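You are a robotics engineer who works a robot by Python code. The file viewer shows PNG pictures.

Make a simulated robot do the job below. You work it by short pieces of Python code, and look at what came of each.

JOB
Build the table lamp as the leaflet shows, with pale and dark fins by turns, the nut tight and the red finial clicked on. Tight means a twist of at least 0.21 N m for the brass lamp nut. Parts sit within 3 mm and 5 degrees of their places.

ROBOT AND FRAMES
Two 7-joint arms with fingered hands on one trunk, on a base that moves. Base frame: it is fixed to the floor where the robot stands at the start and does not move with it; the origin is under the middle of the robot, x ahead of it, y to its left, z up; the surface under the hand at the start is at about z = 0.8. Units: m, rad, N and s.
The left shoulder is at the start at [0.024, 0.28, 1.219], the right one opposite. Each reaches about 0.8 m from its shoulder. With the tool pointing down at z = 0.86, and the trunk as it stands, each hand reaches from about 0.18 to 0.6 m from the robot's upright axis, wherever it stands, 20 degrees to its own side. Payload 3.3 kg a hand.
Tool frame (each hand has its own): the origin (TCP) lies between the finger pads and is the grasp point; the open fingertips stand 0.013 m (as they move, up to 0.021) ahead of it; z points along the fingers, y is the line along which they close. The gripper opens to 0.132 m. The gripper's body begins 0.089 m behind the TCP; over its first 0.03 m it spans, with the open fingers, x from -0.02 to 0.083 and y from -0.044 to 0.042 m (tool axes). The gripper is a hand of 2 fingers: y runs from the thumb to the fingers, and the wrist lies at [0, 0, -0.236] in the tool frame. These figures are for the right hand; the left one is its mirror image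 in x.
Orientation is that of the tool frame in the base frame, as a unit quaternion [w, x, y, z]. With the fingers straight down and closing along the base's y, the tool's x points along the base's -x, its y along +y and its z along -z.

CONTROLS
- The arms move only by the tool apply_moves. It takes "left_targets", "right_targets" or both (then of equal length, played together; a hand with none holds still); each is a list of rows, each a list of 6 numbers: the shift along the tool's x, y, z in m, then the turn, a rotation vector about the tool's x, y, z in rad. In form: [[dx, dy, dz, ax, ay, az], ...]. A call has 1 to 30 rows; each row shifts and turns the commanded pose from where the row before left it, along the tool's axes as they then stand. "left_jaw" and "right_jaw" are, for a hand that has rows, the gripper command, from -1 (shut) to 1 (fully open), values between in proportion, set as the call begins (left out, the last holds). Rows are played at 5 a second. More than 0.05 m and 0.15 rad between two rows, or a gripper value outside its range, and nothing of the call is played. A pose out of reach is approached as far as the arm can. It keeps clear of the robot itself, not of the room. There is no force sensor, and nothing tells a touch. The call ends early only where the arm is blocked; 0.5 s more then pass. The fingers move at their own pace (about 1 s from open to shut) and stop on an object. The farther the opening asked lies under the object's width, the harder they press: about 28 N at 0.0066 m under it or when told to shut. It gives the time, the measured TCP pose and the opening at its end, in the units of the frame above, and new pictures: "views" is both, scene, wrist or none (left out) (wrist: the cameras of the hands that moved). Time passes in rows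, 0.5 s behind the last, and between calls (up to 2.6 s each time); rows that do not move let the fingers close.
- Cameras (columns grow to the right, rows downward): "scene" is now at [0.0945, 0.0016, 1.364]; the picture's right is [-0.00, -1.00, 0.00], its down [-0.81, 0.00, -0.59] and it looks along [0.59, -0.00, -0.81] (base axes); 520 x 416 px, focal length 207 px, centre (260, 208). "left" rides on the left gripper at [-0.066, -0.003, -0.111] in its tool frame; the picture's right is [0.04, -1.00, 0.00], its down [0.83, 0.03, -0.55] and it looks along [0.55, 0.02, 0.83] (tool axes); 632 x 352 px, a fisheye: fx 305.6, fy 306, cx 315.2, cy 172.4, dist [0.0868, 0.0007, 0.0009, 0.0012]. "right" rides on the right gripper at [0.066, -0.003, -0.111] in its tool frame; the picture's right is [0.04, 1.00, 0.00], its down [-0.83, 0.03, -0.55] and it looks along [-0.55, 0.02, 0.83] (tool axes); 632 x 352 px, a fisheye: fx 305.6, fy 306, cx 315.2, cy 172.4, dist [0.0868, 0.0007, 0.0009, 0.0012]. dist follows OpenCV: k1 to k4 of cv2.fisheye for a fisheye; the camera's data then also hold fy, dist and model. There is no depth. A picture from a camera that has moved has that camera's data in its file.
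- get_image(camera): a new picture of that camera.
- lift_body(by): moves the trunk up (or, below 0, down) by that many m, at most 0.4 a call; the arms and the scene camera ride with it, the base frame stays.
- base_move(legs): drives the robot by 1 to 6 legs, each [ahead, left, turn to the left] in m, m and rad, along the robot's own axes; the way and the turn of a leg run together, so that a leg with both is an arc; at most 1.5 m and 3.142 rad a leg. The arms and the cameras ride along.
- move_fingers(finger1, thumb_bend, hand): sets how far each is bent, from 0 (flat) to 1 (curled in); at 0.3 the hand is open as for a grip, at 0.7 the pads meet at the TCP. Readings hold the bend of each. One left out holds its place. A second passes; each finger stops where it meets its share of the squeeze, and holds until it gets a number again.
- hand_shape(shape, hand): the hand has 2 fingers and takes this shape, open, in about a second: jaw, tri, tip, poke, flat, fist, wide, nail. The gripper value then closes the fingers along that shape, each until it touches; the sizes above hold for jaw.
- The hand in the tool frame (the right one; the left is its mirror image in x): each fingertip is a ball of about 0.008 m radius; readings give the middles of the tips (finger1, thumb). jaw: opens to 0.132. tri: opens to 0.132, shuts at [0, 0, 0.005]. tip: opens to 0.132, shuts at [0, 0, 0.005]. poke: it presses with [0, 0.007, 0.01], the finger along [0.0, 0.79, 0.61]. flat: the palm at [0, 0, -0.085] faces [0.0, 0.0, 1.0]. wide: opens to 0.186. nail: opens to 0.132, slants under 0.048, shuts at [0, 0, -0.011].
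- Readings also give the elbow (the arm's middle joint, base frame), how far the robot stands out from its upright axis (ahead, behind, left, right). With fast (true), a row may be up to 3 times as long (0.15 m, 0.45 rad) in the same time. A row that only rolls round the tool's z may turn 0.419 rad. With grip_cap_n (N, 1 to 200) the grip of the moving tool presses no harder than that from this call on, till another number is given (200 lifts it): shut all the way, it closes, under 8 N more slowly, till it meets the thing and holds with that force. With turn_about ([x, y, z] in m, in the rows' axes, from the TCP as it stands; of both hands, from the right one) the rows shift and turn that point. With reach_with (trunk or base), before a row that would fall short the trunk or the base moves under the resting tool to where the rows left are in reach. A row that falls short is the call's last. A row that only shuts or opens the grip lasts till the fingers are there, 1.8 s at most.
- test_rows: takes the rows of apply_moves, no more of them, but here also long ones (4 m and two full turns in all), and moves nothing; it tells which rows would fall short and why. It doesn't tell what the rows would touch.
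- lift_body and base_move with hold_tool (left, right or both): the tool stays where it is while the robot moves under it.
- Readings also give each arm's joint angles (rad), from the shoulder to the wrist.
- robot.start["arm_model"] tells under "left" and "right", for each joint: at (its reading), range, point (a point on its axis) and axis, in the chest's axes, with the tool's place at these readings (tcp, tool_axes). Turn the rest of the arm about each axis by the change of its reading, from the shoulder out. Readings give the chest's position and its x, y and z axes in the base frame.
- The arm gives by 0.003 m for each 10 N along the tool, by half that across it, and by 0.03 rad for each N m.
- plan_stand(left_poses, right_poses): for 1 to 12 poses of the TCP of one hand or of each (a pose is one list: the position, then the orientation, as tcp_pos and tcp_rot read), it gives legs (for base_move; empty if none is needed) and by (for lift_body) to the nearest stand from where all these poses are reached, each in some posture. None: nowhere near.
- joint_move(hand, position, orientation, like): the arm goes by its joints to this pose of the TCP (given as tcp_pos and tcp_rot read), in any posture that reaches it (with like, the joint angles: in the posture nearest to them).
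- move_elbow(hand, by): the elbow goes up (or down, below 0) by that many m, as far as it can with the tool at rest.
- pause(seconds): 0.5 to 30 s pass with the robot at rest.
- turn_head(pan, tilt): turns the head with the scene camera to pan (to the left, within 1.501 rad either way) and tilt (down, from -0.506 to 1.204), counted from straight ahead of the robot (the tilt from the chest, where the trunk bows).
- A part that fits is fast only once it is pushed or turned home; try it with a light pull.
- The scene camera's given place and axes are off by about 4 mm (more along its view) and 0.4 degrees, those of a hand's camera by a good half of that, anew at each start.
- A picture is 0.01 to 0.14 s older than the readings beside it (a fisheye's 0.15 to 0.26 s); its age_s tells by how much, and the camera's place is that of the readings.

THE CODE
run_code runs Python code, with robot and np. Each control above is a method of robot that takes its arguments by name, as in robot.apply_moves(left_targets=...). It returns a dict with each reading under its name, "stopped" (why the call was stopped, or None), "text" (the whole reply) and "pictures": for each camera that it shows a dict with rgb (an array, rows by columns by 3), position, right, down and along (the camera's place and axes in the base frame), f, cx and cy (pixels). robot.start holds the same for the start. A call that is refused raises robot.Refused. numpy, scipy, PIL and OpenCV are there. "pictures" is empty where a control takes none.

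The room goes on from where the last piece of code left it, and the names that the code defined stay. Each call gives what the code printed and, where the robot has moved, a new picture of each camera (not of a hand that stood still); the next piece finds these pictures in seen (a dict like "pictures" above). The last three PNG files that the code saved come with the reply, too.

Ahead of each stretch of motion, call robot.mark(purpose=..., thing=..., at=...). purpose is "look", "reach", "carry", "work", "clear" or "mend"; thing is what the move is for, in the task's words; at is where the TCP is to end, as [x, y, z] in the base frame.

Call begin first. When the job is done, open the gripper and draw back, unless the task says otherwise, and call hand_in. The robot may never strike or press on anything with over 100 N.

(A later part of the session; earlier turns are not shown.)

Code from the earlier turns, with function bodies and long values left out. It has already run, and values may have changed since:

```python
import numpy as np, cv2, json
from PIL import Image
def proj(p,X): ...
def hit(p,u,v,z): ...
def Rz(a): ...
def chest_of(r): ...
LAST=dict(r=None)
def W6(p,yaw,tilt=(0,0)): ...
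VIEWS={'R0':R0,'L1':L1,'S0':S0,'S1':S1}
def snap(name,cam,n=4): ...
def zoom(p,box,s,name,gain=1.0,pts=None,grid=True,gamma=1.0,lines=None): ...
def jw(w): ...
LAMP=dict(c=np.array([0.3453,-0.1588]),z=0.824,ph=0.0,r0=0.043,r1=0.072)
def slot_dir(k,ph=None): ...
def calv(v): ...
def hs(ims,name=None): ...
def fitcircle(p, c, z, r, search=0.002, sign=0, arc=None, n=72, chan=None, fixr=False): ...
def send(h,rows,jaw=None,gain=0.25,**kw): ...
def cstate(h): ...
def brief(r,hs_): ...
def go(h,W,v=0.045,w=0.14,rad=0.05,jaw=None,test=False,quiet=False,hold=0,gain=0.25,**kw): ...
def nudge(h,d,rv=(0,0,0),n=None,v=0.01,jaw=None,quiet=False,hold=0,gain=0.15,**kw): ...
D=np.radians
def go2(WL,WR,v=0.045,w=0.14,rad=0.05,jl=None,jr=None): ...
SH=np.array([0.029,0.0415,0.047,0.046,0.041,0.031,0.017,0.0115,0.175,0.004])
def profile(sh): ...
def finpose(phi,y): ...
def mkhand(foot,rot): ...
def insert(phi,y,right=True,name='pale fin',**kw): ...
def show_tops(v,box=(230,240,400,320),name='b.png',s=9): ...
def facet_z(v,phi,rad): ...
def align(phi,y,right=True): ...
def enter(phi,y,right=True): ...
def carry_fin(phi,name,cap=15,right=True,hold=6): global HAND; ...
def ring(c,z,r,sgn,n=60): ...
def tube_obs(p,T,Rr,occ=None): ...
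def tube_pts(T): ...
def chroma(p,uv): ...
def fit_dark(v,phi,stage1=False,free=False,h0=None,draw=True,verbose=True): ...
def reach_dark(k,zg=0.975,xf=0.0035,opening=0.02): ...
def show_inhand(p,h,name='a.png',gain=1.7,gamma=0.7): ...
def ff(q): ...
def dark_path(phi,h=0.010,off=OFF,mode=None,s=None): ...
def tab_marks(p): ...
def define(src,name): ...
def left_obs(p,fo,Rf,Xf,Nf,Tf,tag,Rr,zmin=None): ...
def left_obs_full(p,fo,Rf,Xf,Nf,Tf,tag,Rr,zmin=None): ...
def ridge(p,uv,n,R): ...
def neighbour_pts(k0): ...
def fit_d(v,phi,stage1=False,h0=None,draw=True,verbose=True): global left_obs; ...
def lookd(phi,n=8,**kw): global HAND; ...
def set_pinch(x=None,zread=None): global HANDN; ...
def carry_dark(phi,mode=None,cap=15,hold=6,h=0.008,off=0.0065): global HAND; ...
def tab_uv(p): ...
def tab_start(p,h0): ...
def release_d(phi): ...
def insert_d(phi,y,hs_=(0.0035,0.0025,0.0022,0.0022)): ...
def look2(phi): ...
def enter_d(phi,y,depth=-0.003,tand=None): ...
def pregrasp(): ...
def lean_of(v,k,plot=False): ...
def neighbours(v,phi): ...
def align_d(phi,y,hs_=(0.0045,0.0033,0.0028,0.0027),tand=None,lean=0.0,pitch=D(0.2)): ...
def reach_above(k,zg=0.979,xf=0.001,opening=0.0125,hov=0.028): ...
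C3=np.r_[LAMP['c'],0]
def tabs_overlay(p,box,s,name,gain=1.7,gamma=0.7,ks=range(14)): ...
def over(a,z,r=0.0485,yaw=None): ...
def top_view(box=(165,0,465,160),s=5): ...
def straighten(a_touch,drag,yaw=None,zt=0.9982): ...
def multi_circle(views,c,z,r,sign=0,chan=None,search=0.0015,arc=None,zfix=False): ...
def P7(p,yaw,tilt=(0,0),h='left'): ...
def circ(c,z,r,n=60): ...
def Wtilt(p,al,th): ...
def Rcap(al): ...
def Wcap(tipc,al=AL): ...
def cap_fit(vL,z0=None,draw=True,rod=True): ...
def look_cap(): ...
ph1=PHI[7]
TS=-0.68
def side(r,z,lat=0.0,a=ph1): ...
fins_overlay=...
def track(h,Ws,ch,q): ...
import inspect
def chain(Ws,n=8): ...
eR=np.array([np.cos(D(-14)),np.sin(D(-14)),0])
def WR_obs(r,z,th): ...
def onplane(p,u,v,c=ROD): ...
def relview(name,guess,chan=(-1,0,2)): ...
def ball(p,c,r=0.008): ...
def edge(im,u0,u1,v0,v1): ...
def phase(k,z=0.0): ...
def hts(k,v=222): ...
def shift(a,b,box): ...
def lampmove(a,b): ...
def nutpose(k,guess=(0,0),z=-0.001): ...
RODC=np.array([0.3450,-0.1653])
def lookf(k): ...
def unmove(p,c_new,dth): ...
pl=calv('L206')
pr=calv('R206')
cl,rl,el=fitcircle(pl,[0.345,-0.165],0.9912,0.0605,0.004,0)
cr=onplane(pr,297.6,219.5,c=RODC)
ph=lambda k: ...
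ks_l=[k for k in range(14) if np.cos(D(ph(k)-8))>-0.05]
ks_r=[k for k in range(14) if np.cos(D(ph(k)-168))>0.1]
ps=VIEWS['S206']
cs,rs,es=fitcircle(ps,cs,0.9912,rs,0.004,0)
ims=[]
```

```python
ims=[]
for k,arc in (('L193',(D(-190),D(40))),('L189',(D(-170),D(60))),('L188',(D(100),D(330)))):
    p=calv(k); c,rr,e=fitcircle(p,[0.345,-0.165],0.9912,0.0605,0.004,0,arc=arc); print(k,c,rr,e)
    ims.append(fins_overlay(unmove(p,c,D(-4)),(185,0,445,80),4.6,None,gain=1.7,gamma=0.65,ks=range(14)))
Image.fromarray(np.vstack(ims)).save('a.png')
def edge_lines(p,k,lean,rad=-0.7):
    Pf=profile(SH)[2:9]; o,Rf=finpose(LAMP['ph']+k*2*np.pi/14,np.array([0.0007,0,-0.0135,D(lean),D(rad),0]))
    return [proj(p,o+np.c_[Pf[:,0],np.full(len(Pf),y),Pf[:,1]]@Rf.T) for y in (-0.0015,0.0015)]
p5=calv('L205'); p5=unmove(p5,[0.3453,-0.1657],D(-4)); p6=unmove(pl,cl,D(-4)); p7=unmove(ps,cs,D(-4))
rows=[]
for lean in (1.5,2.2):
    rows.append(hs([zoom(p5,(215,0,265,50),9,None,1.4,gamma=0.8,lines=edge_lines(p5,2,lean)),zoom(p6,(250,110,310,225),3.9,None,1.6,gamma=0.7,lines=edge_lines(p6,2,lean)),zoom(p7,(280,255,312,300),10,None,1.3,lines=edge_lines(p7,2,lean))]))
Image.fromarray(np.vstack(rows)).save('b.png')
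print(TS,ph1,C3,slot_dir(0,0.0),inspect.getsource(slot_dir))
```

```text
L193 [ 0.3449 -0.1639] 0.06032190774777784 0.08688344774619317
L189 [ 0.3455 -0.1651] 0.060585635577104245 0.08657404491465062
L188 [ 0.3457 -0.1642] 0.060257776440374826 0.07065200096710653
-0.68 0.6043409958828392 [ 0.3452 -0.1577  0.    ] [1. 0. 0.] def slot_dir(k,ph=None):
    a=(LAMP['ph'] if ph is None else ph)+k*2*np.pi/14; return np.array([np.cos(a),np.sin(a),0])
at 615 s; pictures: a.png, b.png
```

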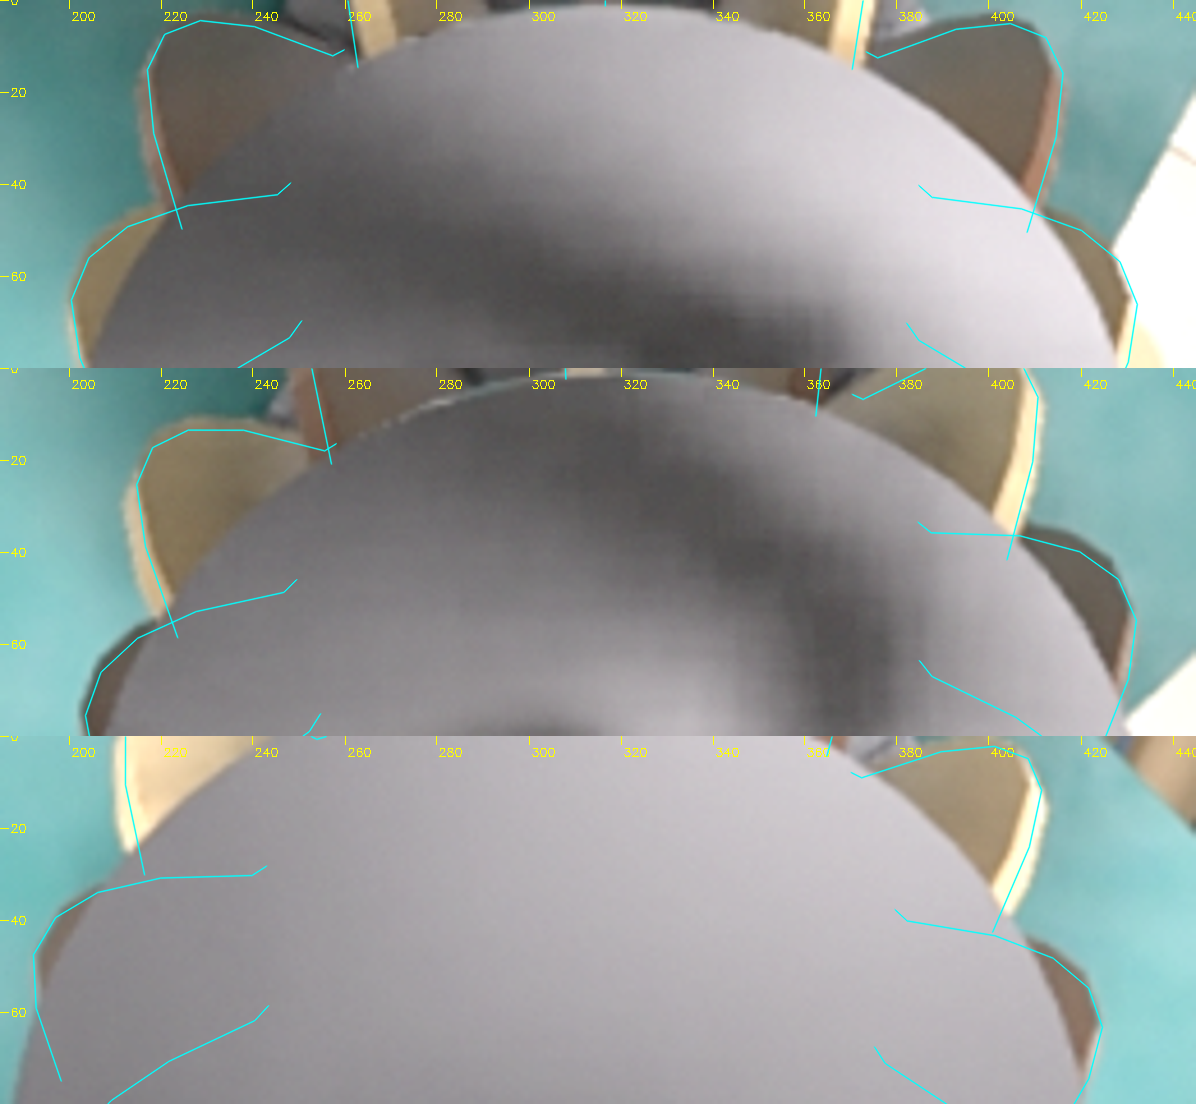

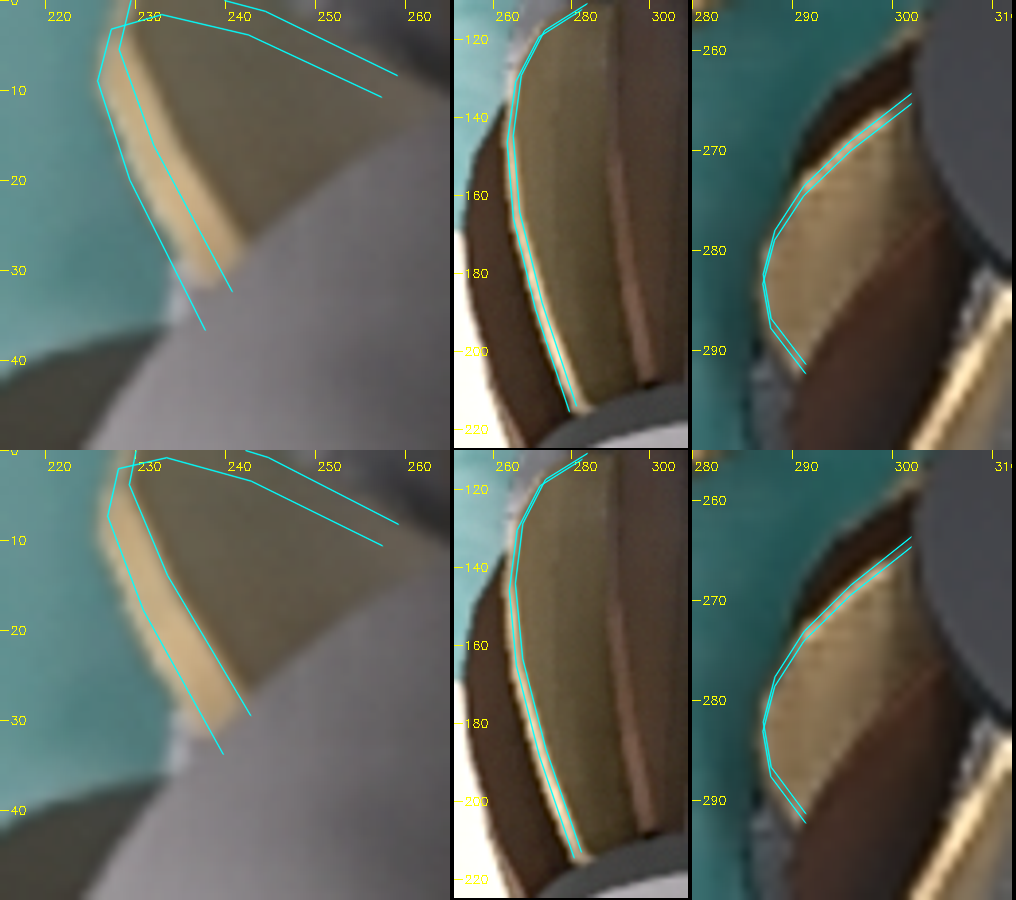

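```python
C3=np.array([0.3452,-0.1650,0.0]); A60=LAMP['ph']+2*2*np.pi/14+D(-4); print(np.degrees(A60))
def side2(r,z,lat=0.0,ts=-0.5): return Wtilt(C3+slot_dir(0,A60)*r+slot_dir(0,A60+np.pi/2)*lat+[0,0,z],A60,ts)
for ts in (-0.68,-0.5,-0.4):
    W=[side2(0.128,0.995,-0.004,ts),side2(0.103,0.96,-0.004,ts),side2(0.080,0.932,-0.004,ts)]
    print(ts,np.round(W,3)); go('left',W,v=0.03,w=0.1,rad=[0.03,0.01],test=True)
    o=track('left',chain([cstate('left')]+W),chest_of(LAST['r']),np.array(LAST['r']['left_joint angles']))
    for k in (7,15,23): print('   ',round(o[k][0],4),np.round(o[k][1],2),np.round(o[k][2],2))
```

```text
56.34047416510546
-0.68 [[ 0.419 -0.061  0.995 -2.158 -0.566  0.377]
 [ 0.406 -0.081  0.96  -2.158 -0.566  0.377]
 [ 0.393 -0.101  0.932 -2.158 -0.566  0.377]]
14 rows every row is in reach
    0.0014 [ 1.83  1.49 -2.2   2.48 -0.6  -0.28 -0.11] [0.65 0.25 1.29]
    0.0 [ 1.68  1.32 -2.26  2.39 -0.38 -0.38 -0.18] [0.66 0.2  1.28]
    0.0 [ 1.57  1.17 -2.27  2.29 -0.25 -0.42 -0.2 ] [0.65 0.16 1.27]
-0.5 [[ 0.419 -0.061  0.995 -2.158 -0.416  0.277]
 [ 0.406 -0.081  0.96  -2.158 -0.416  0.277]
 [ 0.393 -0.101  0.932 -2.158 -0.416  0.277]]
13 rows every row is in reach
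    0.0017 [ 1.99  1.25 -2.24  2.48 -0.81 -0.27  0.22] [0.65 0.18 1.32]
    0.0 [ 1.83  1.11 -2.26  2.39 -0.65 -0.38  0.17] [0.64 0.14 1.31]
    0.0 [ 1.71  0.99 -2.25  2.28 -0.55 -0.42  0.15] [0.63 0.11 1.3 ]
-0.4 [[ 0.419 -0.061  0.995 -2.158 -0.333  0.222]
 [ 0.406 -0.081  0.96  -2.158 -0.333  0.222]
 [ 0.393 -0.101  0.932 -2.158 -0.333  0.222]]
13 rows every row is in reach
    0.0 [ 1.93  1.14 -2.09  2.47 -0.96 -0.23  0.38] [0.65 0.15 1.33]
    0.0 [ 1.78  1.02 -2.11  2.36 -0.85 -0.33  0.33] [0.64 0.11 1.31]
    0.0 [ 1.68  0.91 -2.11  2.25 -0.77 -0.38  0.3 ] [0.62 0.08 1.3 ]
at 615 s; pictures: scene
```

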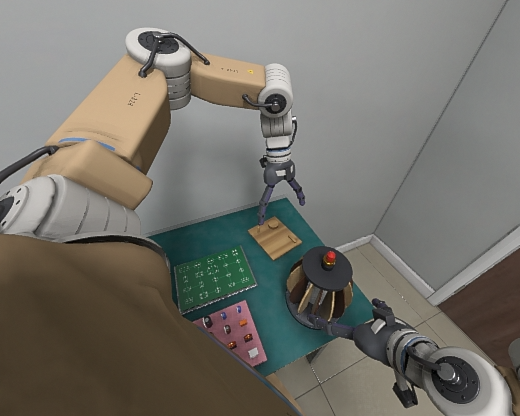

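```python
TS2=-0.56
W=[side2(0.142,0.975,-0.004,TS2),side2(0.100,0.948,-0.004,TS2)]
robot.mark(purpose='mend',thing='set the leaning pale fin upright',at=[float(x) for x in side2(0.079,0.93,0,TS2)[:3]])
if go('left',W,v=0.028,w=0.1,rad=0.03,test=True):
    r=go('left',W,v=0.028,w=0.1,rad=0.03,jaw=jw(0.015),hold=2); print(r['left_fingertips'])
snap('L207','left'); p=calv('L207')
q=unmove(p,C3,D(-4))
fins_overlay(q,(200,0,440,300),3.3,'a.png',ks=[0,1,2,3,4])
```

```text
13 rows every row is in reach
left t 618.2 state [ 0.4052 -0.0814  0.9482 -2.1575 -0.4649  0.3096] err [ 1.2  2.6  0.2  1.4 -0.4  0.6] w 0.0146 q [1.651, 1.197, -2.145, 2.379, -0.588, -0.421, 0.023] stop None
[[-0.0002, 0.0167, 0.0048], [-0.0006, -0.0161, 0.0052]]
at 618 s; pictures: scene, left, a.png
```

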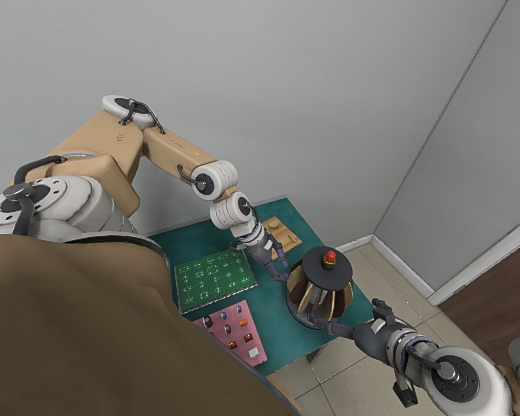

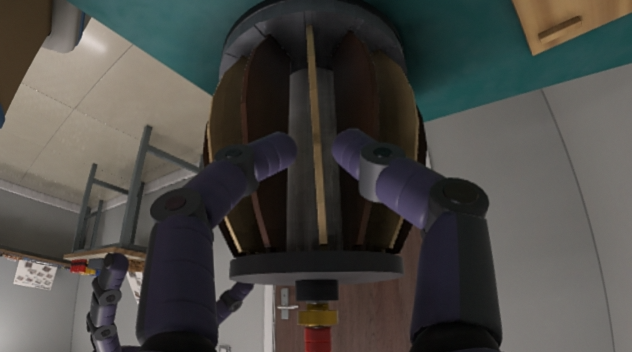

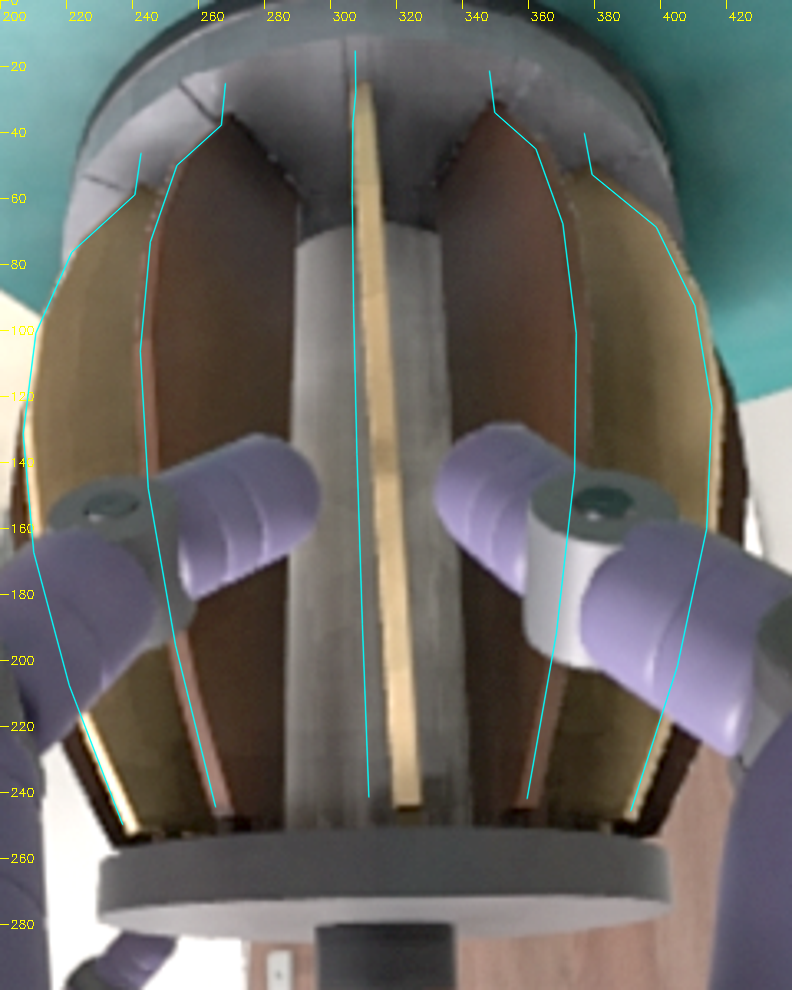

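```python
s=cstate('left'); d=side2(0.079,0.932,-0.0045,TS2)[:3]-side2(0.100,0.948,-0.004,TS2)[:3]
r=nudge('left',d,n=6,hold=1,gain=0)
snap('L208','left')
r=send('left',[np.zeros(6)]*2,-1,0.0,grip_cap_n=3); brief(r,['left']); print(r['left_fingertips'])
snap('L209','left')
hs([zoom(VIEWS[k],(250,0,390,290),3.3,None,1.8,gamma=0.75) for k in ('L208','L209')],'a.png')
```

```text
left t 619.8 state [ 0.3925 -0.101   0.9314 -2.1575 -0.4649  0.3096] err [-0.5  0.1 -0.7  1.1 -0.3  0.5] w 0.0146 q [1.59, 1.091, -2.135, 2.306, -0.538, -0.45, 0.037] stop None
left t 620.9 state [ 0.3927 -0.1008  0.9316 -2.1575 -0.4649  0.3096] err [-0.3  0.3 -0.5  1.1 -0.3  0.5] w 0.0011 q [1.59, 1.093, -2.135, 2.307, -0.538, -0.45, 0.035] stop None
[[-0.0006, 0.0097, 0.0049], [0.0004, -0.0082, 0.0048]]
at 621 s; pictures: scene, left, a.png
```

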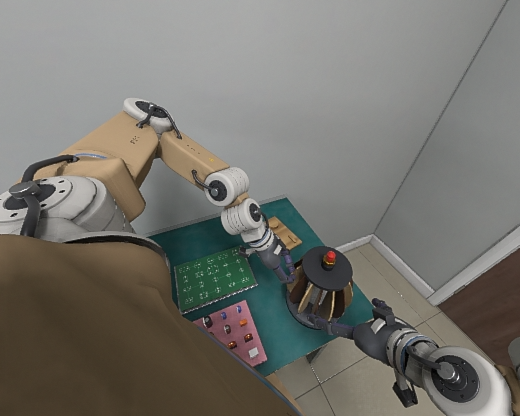

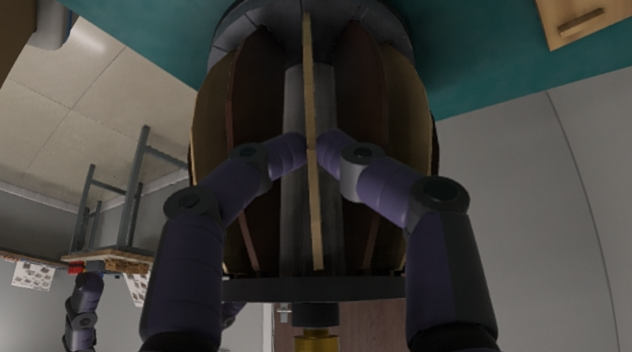

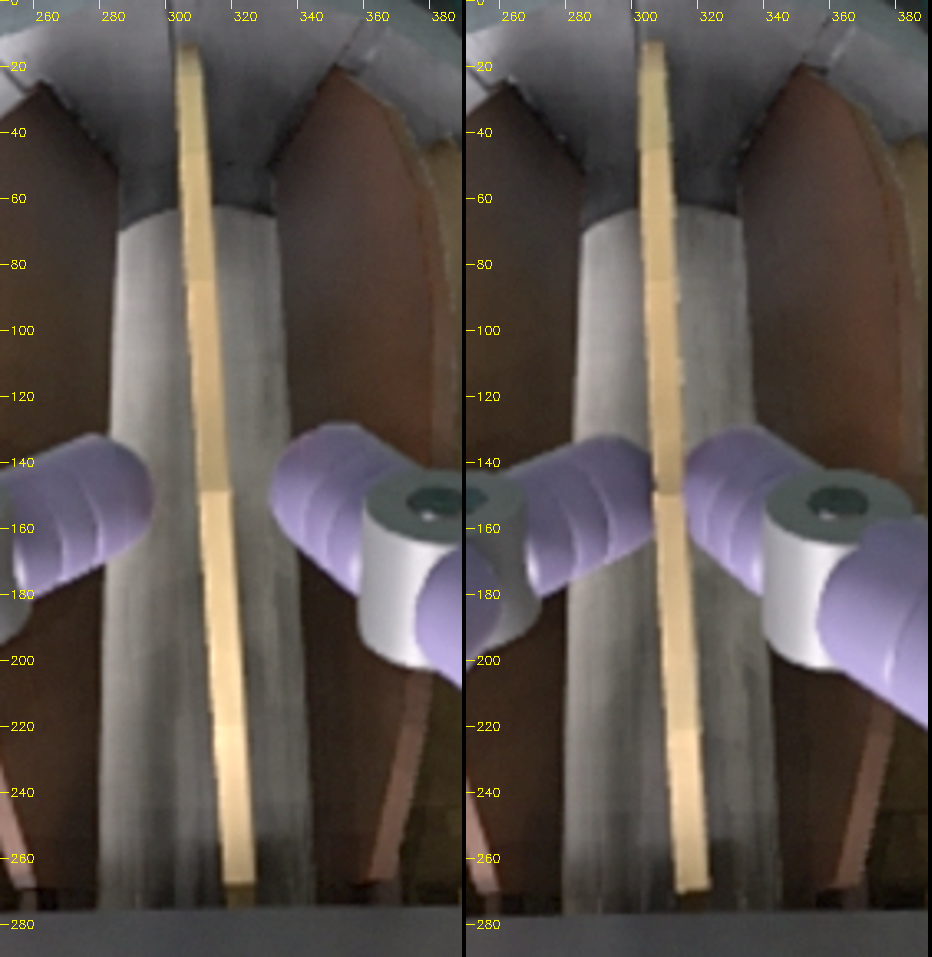

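```python
r=nudge('left',slot_dir(0,A60+np.pi/2)*0.002,n=3,hold=2,gain=0); print(r['left_fingertips'])
snap('L210','left'); p=calv('L210'); q=unmove(p,C3,D(-4))
L=[]
for k in range(5): L+=edge_lines(q,k,0.0)
c0=LAMP['c']; L+=[proj(q,circ(c0,1.005,0.0144)),proj(q,circ(c0,0.8253,0.085)),proj(q,circ(c0,0.991,0.0605))]
zoom(q,(200,0,430,345),3.2,'a.png',1.8,gamma=0.75,lines=L)
```

```text
left t 622.0 state [ 0.3911 -0.0992  0.9311 -2.1603 -0.4643  0.3101] err [-0.3  0.8 -1.   0.9 -1.1 -2.1] w 0.0013 q [1.588, 1.087, -2.133, 2.314, -0.538, -0.459, 0.042] stop None
[[-0.0006, 0.0097, 0.0049], [0.0002, -0.0069, 0.0049]]
at 622 s; pictures: scene, a.png
```

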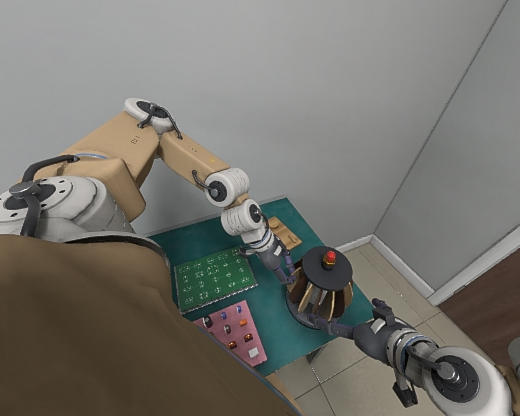

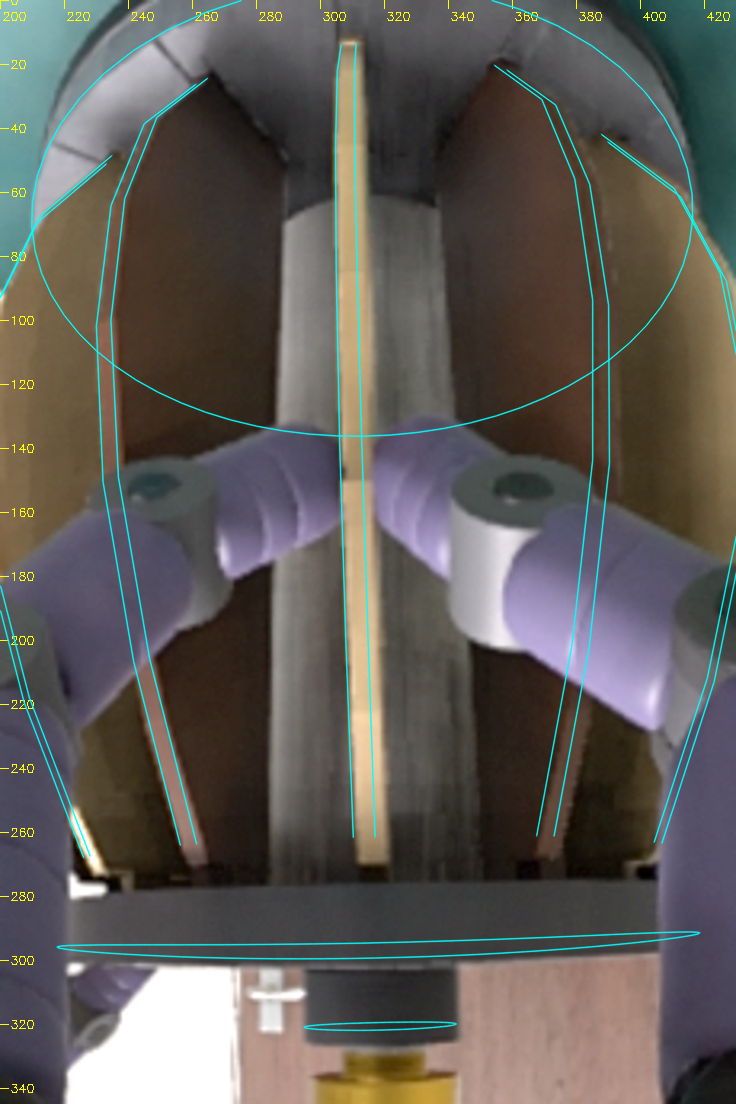

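```python
robot.mark(purpose='clear',thing='pale fin and lamp',at=[0.50,-0.06,1.0])
r=send('left',[np.zeros(6)]*3,jw(0.015),0.0); brief(r,['left']); print(r['left_fingertips'])
snap('L211','left')
hs([zoom(VIEWS[k],(250,0,390,290),3.3,None,1.8,gamma=0.75) for k in ('L210','L211')],'a.png')
```

```text
left t 623.4 state [ 0.3912 -0.0992  0.9311 -2.1603 -0.4643  0.3101] err [-0.2  0.8 -1.   0.9 -1.1 -2.1] w 0.0154 q [1.588, 1.087, -2.133, 2.313, -0.538, -0.459, 0.042] stop None
[[0.0002, 0.0158, 0.0048], [0.0002, -0.0154, 0.0048]]
at 623 s; pictures: scene, left, a.png
```

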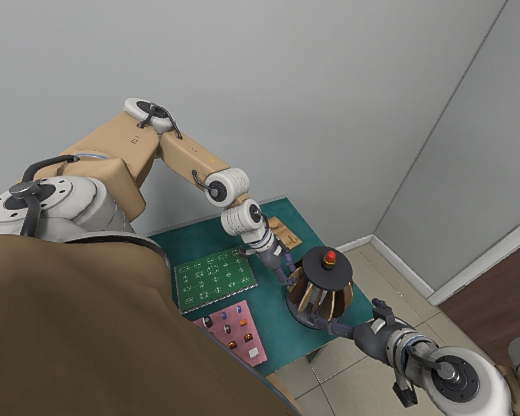

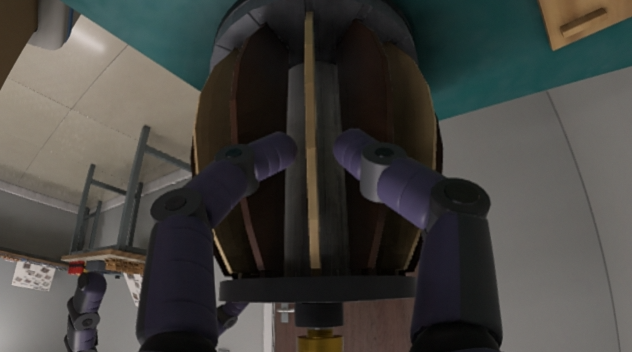

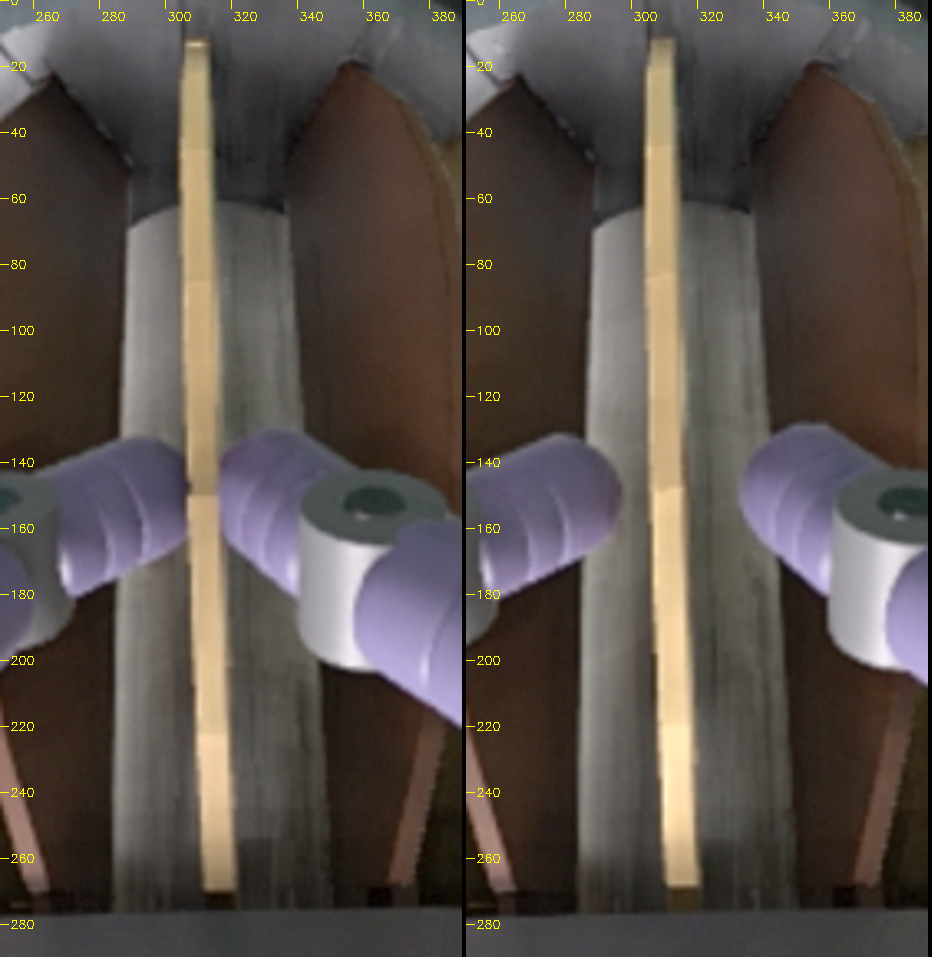

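```python
W1=[side2(0.104,0.950,-0.0025,TS2),side2(0.140,0.972,-0.0025,TS2)]
WL=[W6([0.52,-0.075,1.0],D(-140),(-0.2,0.27))]
sR=cstate('right'); WRb=[np.r_[sR[:3]-eR*0.06+[0,0,0.015],sR[3:]]]
ok=go('left',W1+WL,v=0.02,w=0.1,rad=[0.01,0.02],test=True) and go('right',WRb,test=True)
if ok:
    r=go('left',W1,v=0.018,w=0.1,rad=0.01)
    r=go2(WL,WRb,v=0.028,w=0.1,jl=1.0)
snap('L212','left'); snap('R212','right'); snap('S212','scene')
pl=calv('L212'); cl,rl,el=fitcircle(pl,[0.345,-0.165],0.9912,0.0605,0.004,0); print(cl,rl,el)
u,v=proj(pl,np.r_[cl,0.92])[0].astype(int)
fins_overlay(unmove(pl,cl,D(-4)),(u-100,max(v-110,0),u+100,min(v+170,352)),3.6,'a.png',ks=[12,13,0,1,2,3,4])
zoom(calv('R212'),(200,20,410,300),3.6,'b.png',1.4,gamma=0.85)
Image.fromarray(VIEWS['S212']['rgb']).resize((1040,832),Image.BICUBIC).save('c.png')
```

```text
10 rows every row is in reach
2 rows every row is in reach
left t 625.1 state [ 0.425  -0.0498  0.9713 -2.1594 -0.4675  0.3109] err [ 0.1  0.1 -0.7 -1.7  0.1 -0.8] w 0.0154 q [1.735, 1.4, -2.107, 2.485, -0.724, -0.34, 0.0] stop None
left t 626.8 state [ 0.5192 -0.075   1.0012 -2.4461 -0.2016  0.2731] err [-0.8  0.   1.2 -2.3  2.6 -2.6] w 0.1313 q [1.92, 1.271, -1.986, 2.037, -1.138, 0.19, -0.358] stop None
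right t 626.8 state [ 0.1875 -0.1144  1.0083 -0.2413 -0.1672 -0.6831] err [ 2.4  0.4 -0.3  0.   0.   0. ] w 0.1319 q [1.705, 0.199, -1.913, 2.316, -0.792, -0.691, 0.822] stop None
[ 0.3435 -0.1643] 0.060051005767064 0.3066583452529177
at 627 s; pictures: scene, right, left, a.png, b.png, c.png
```

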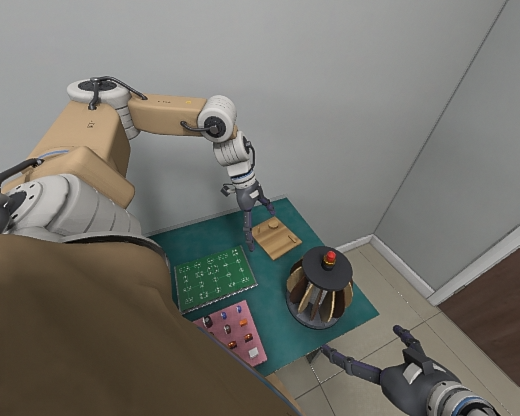

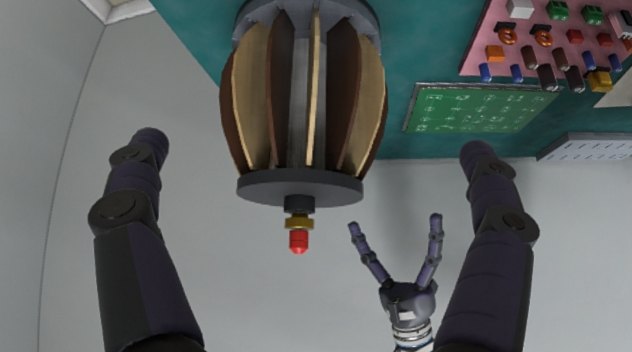

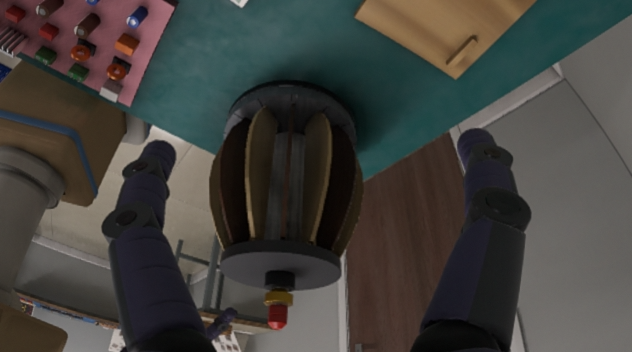

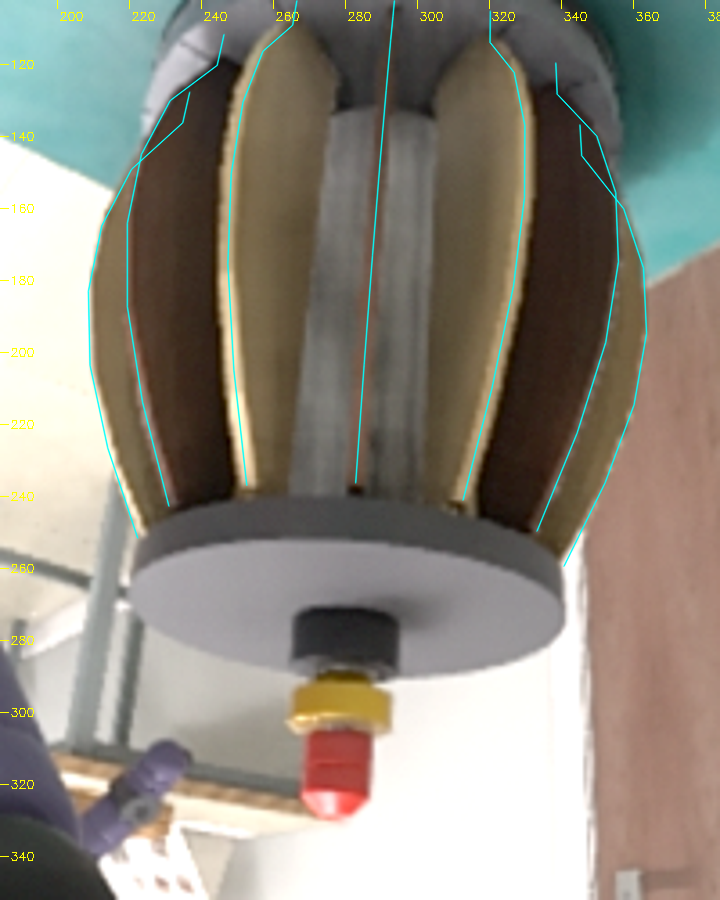

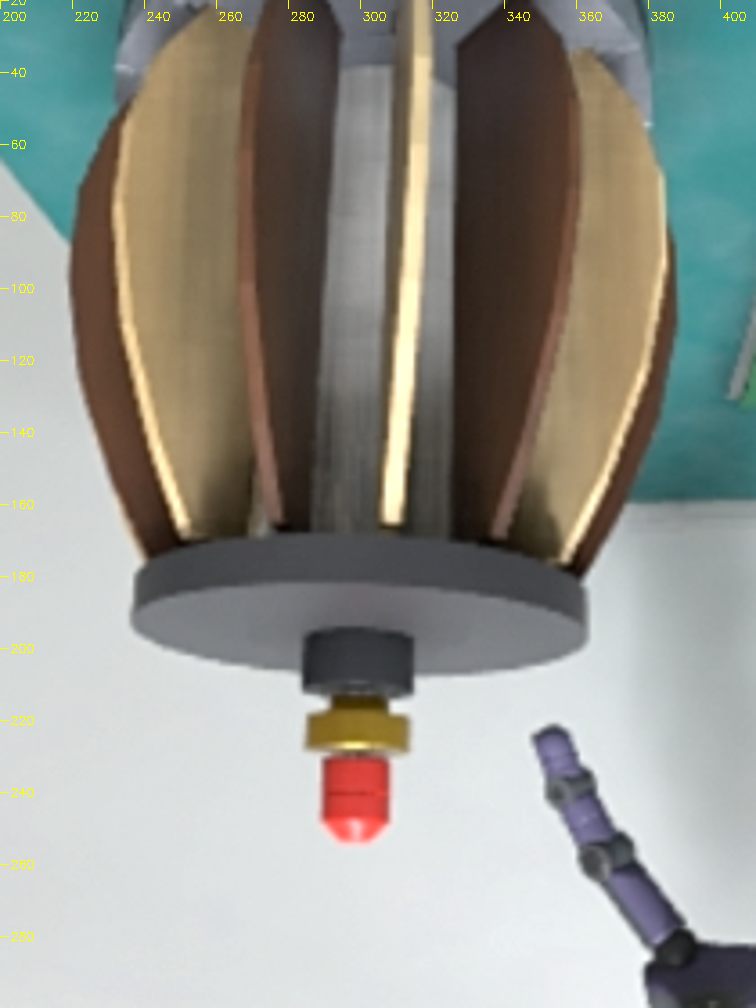

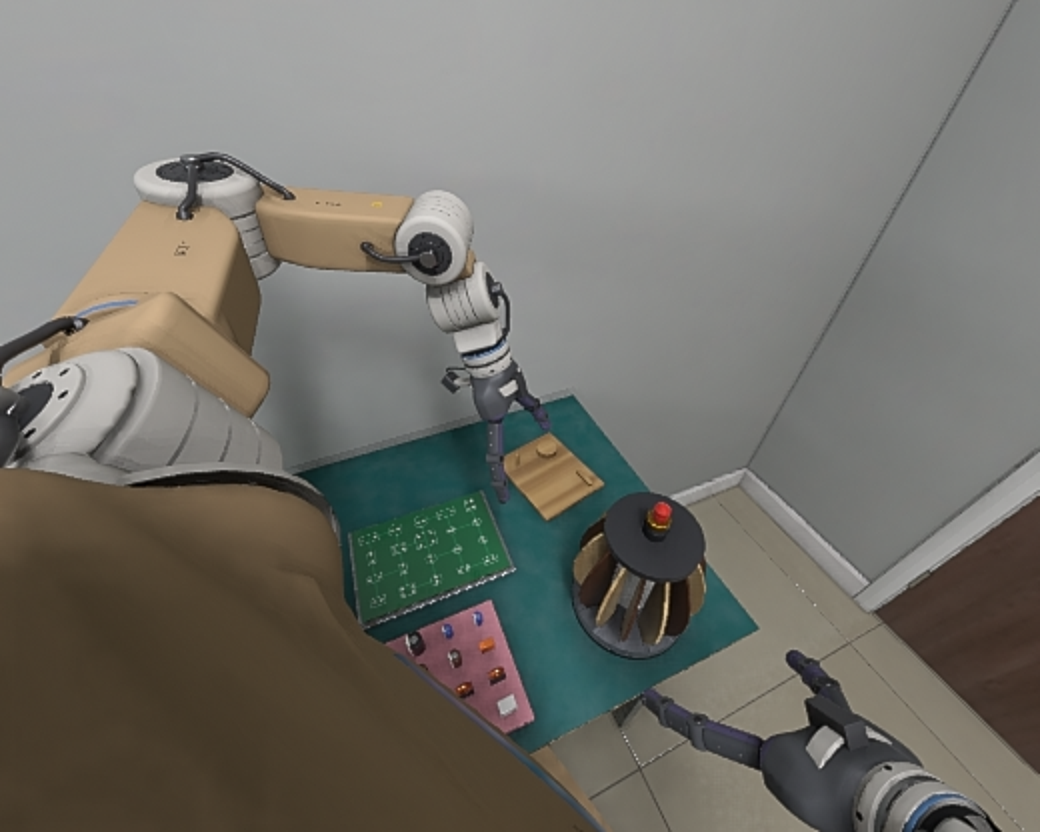

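Request:
hand_in()

```text
Handed in.
```

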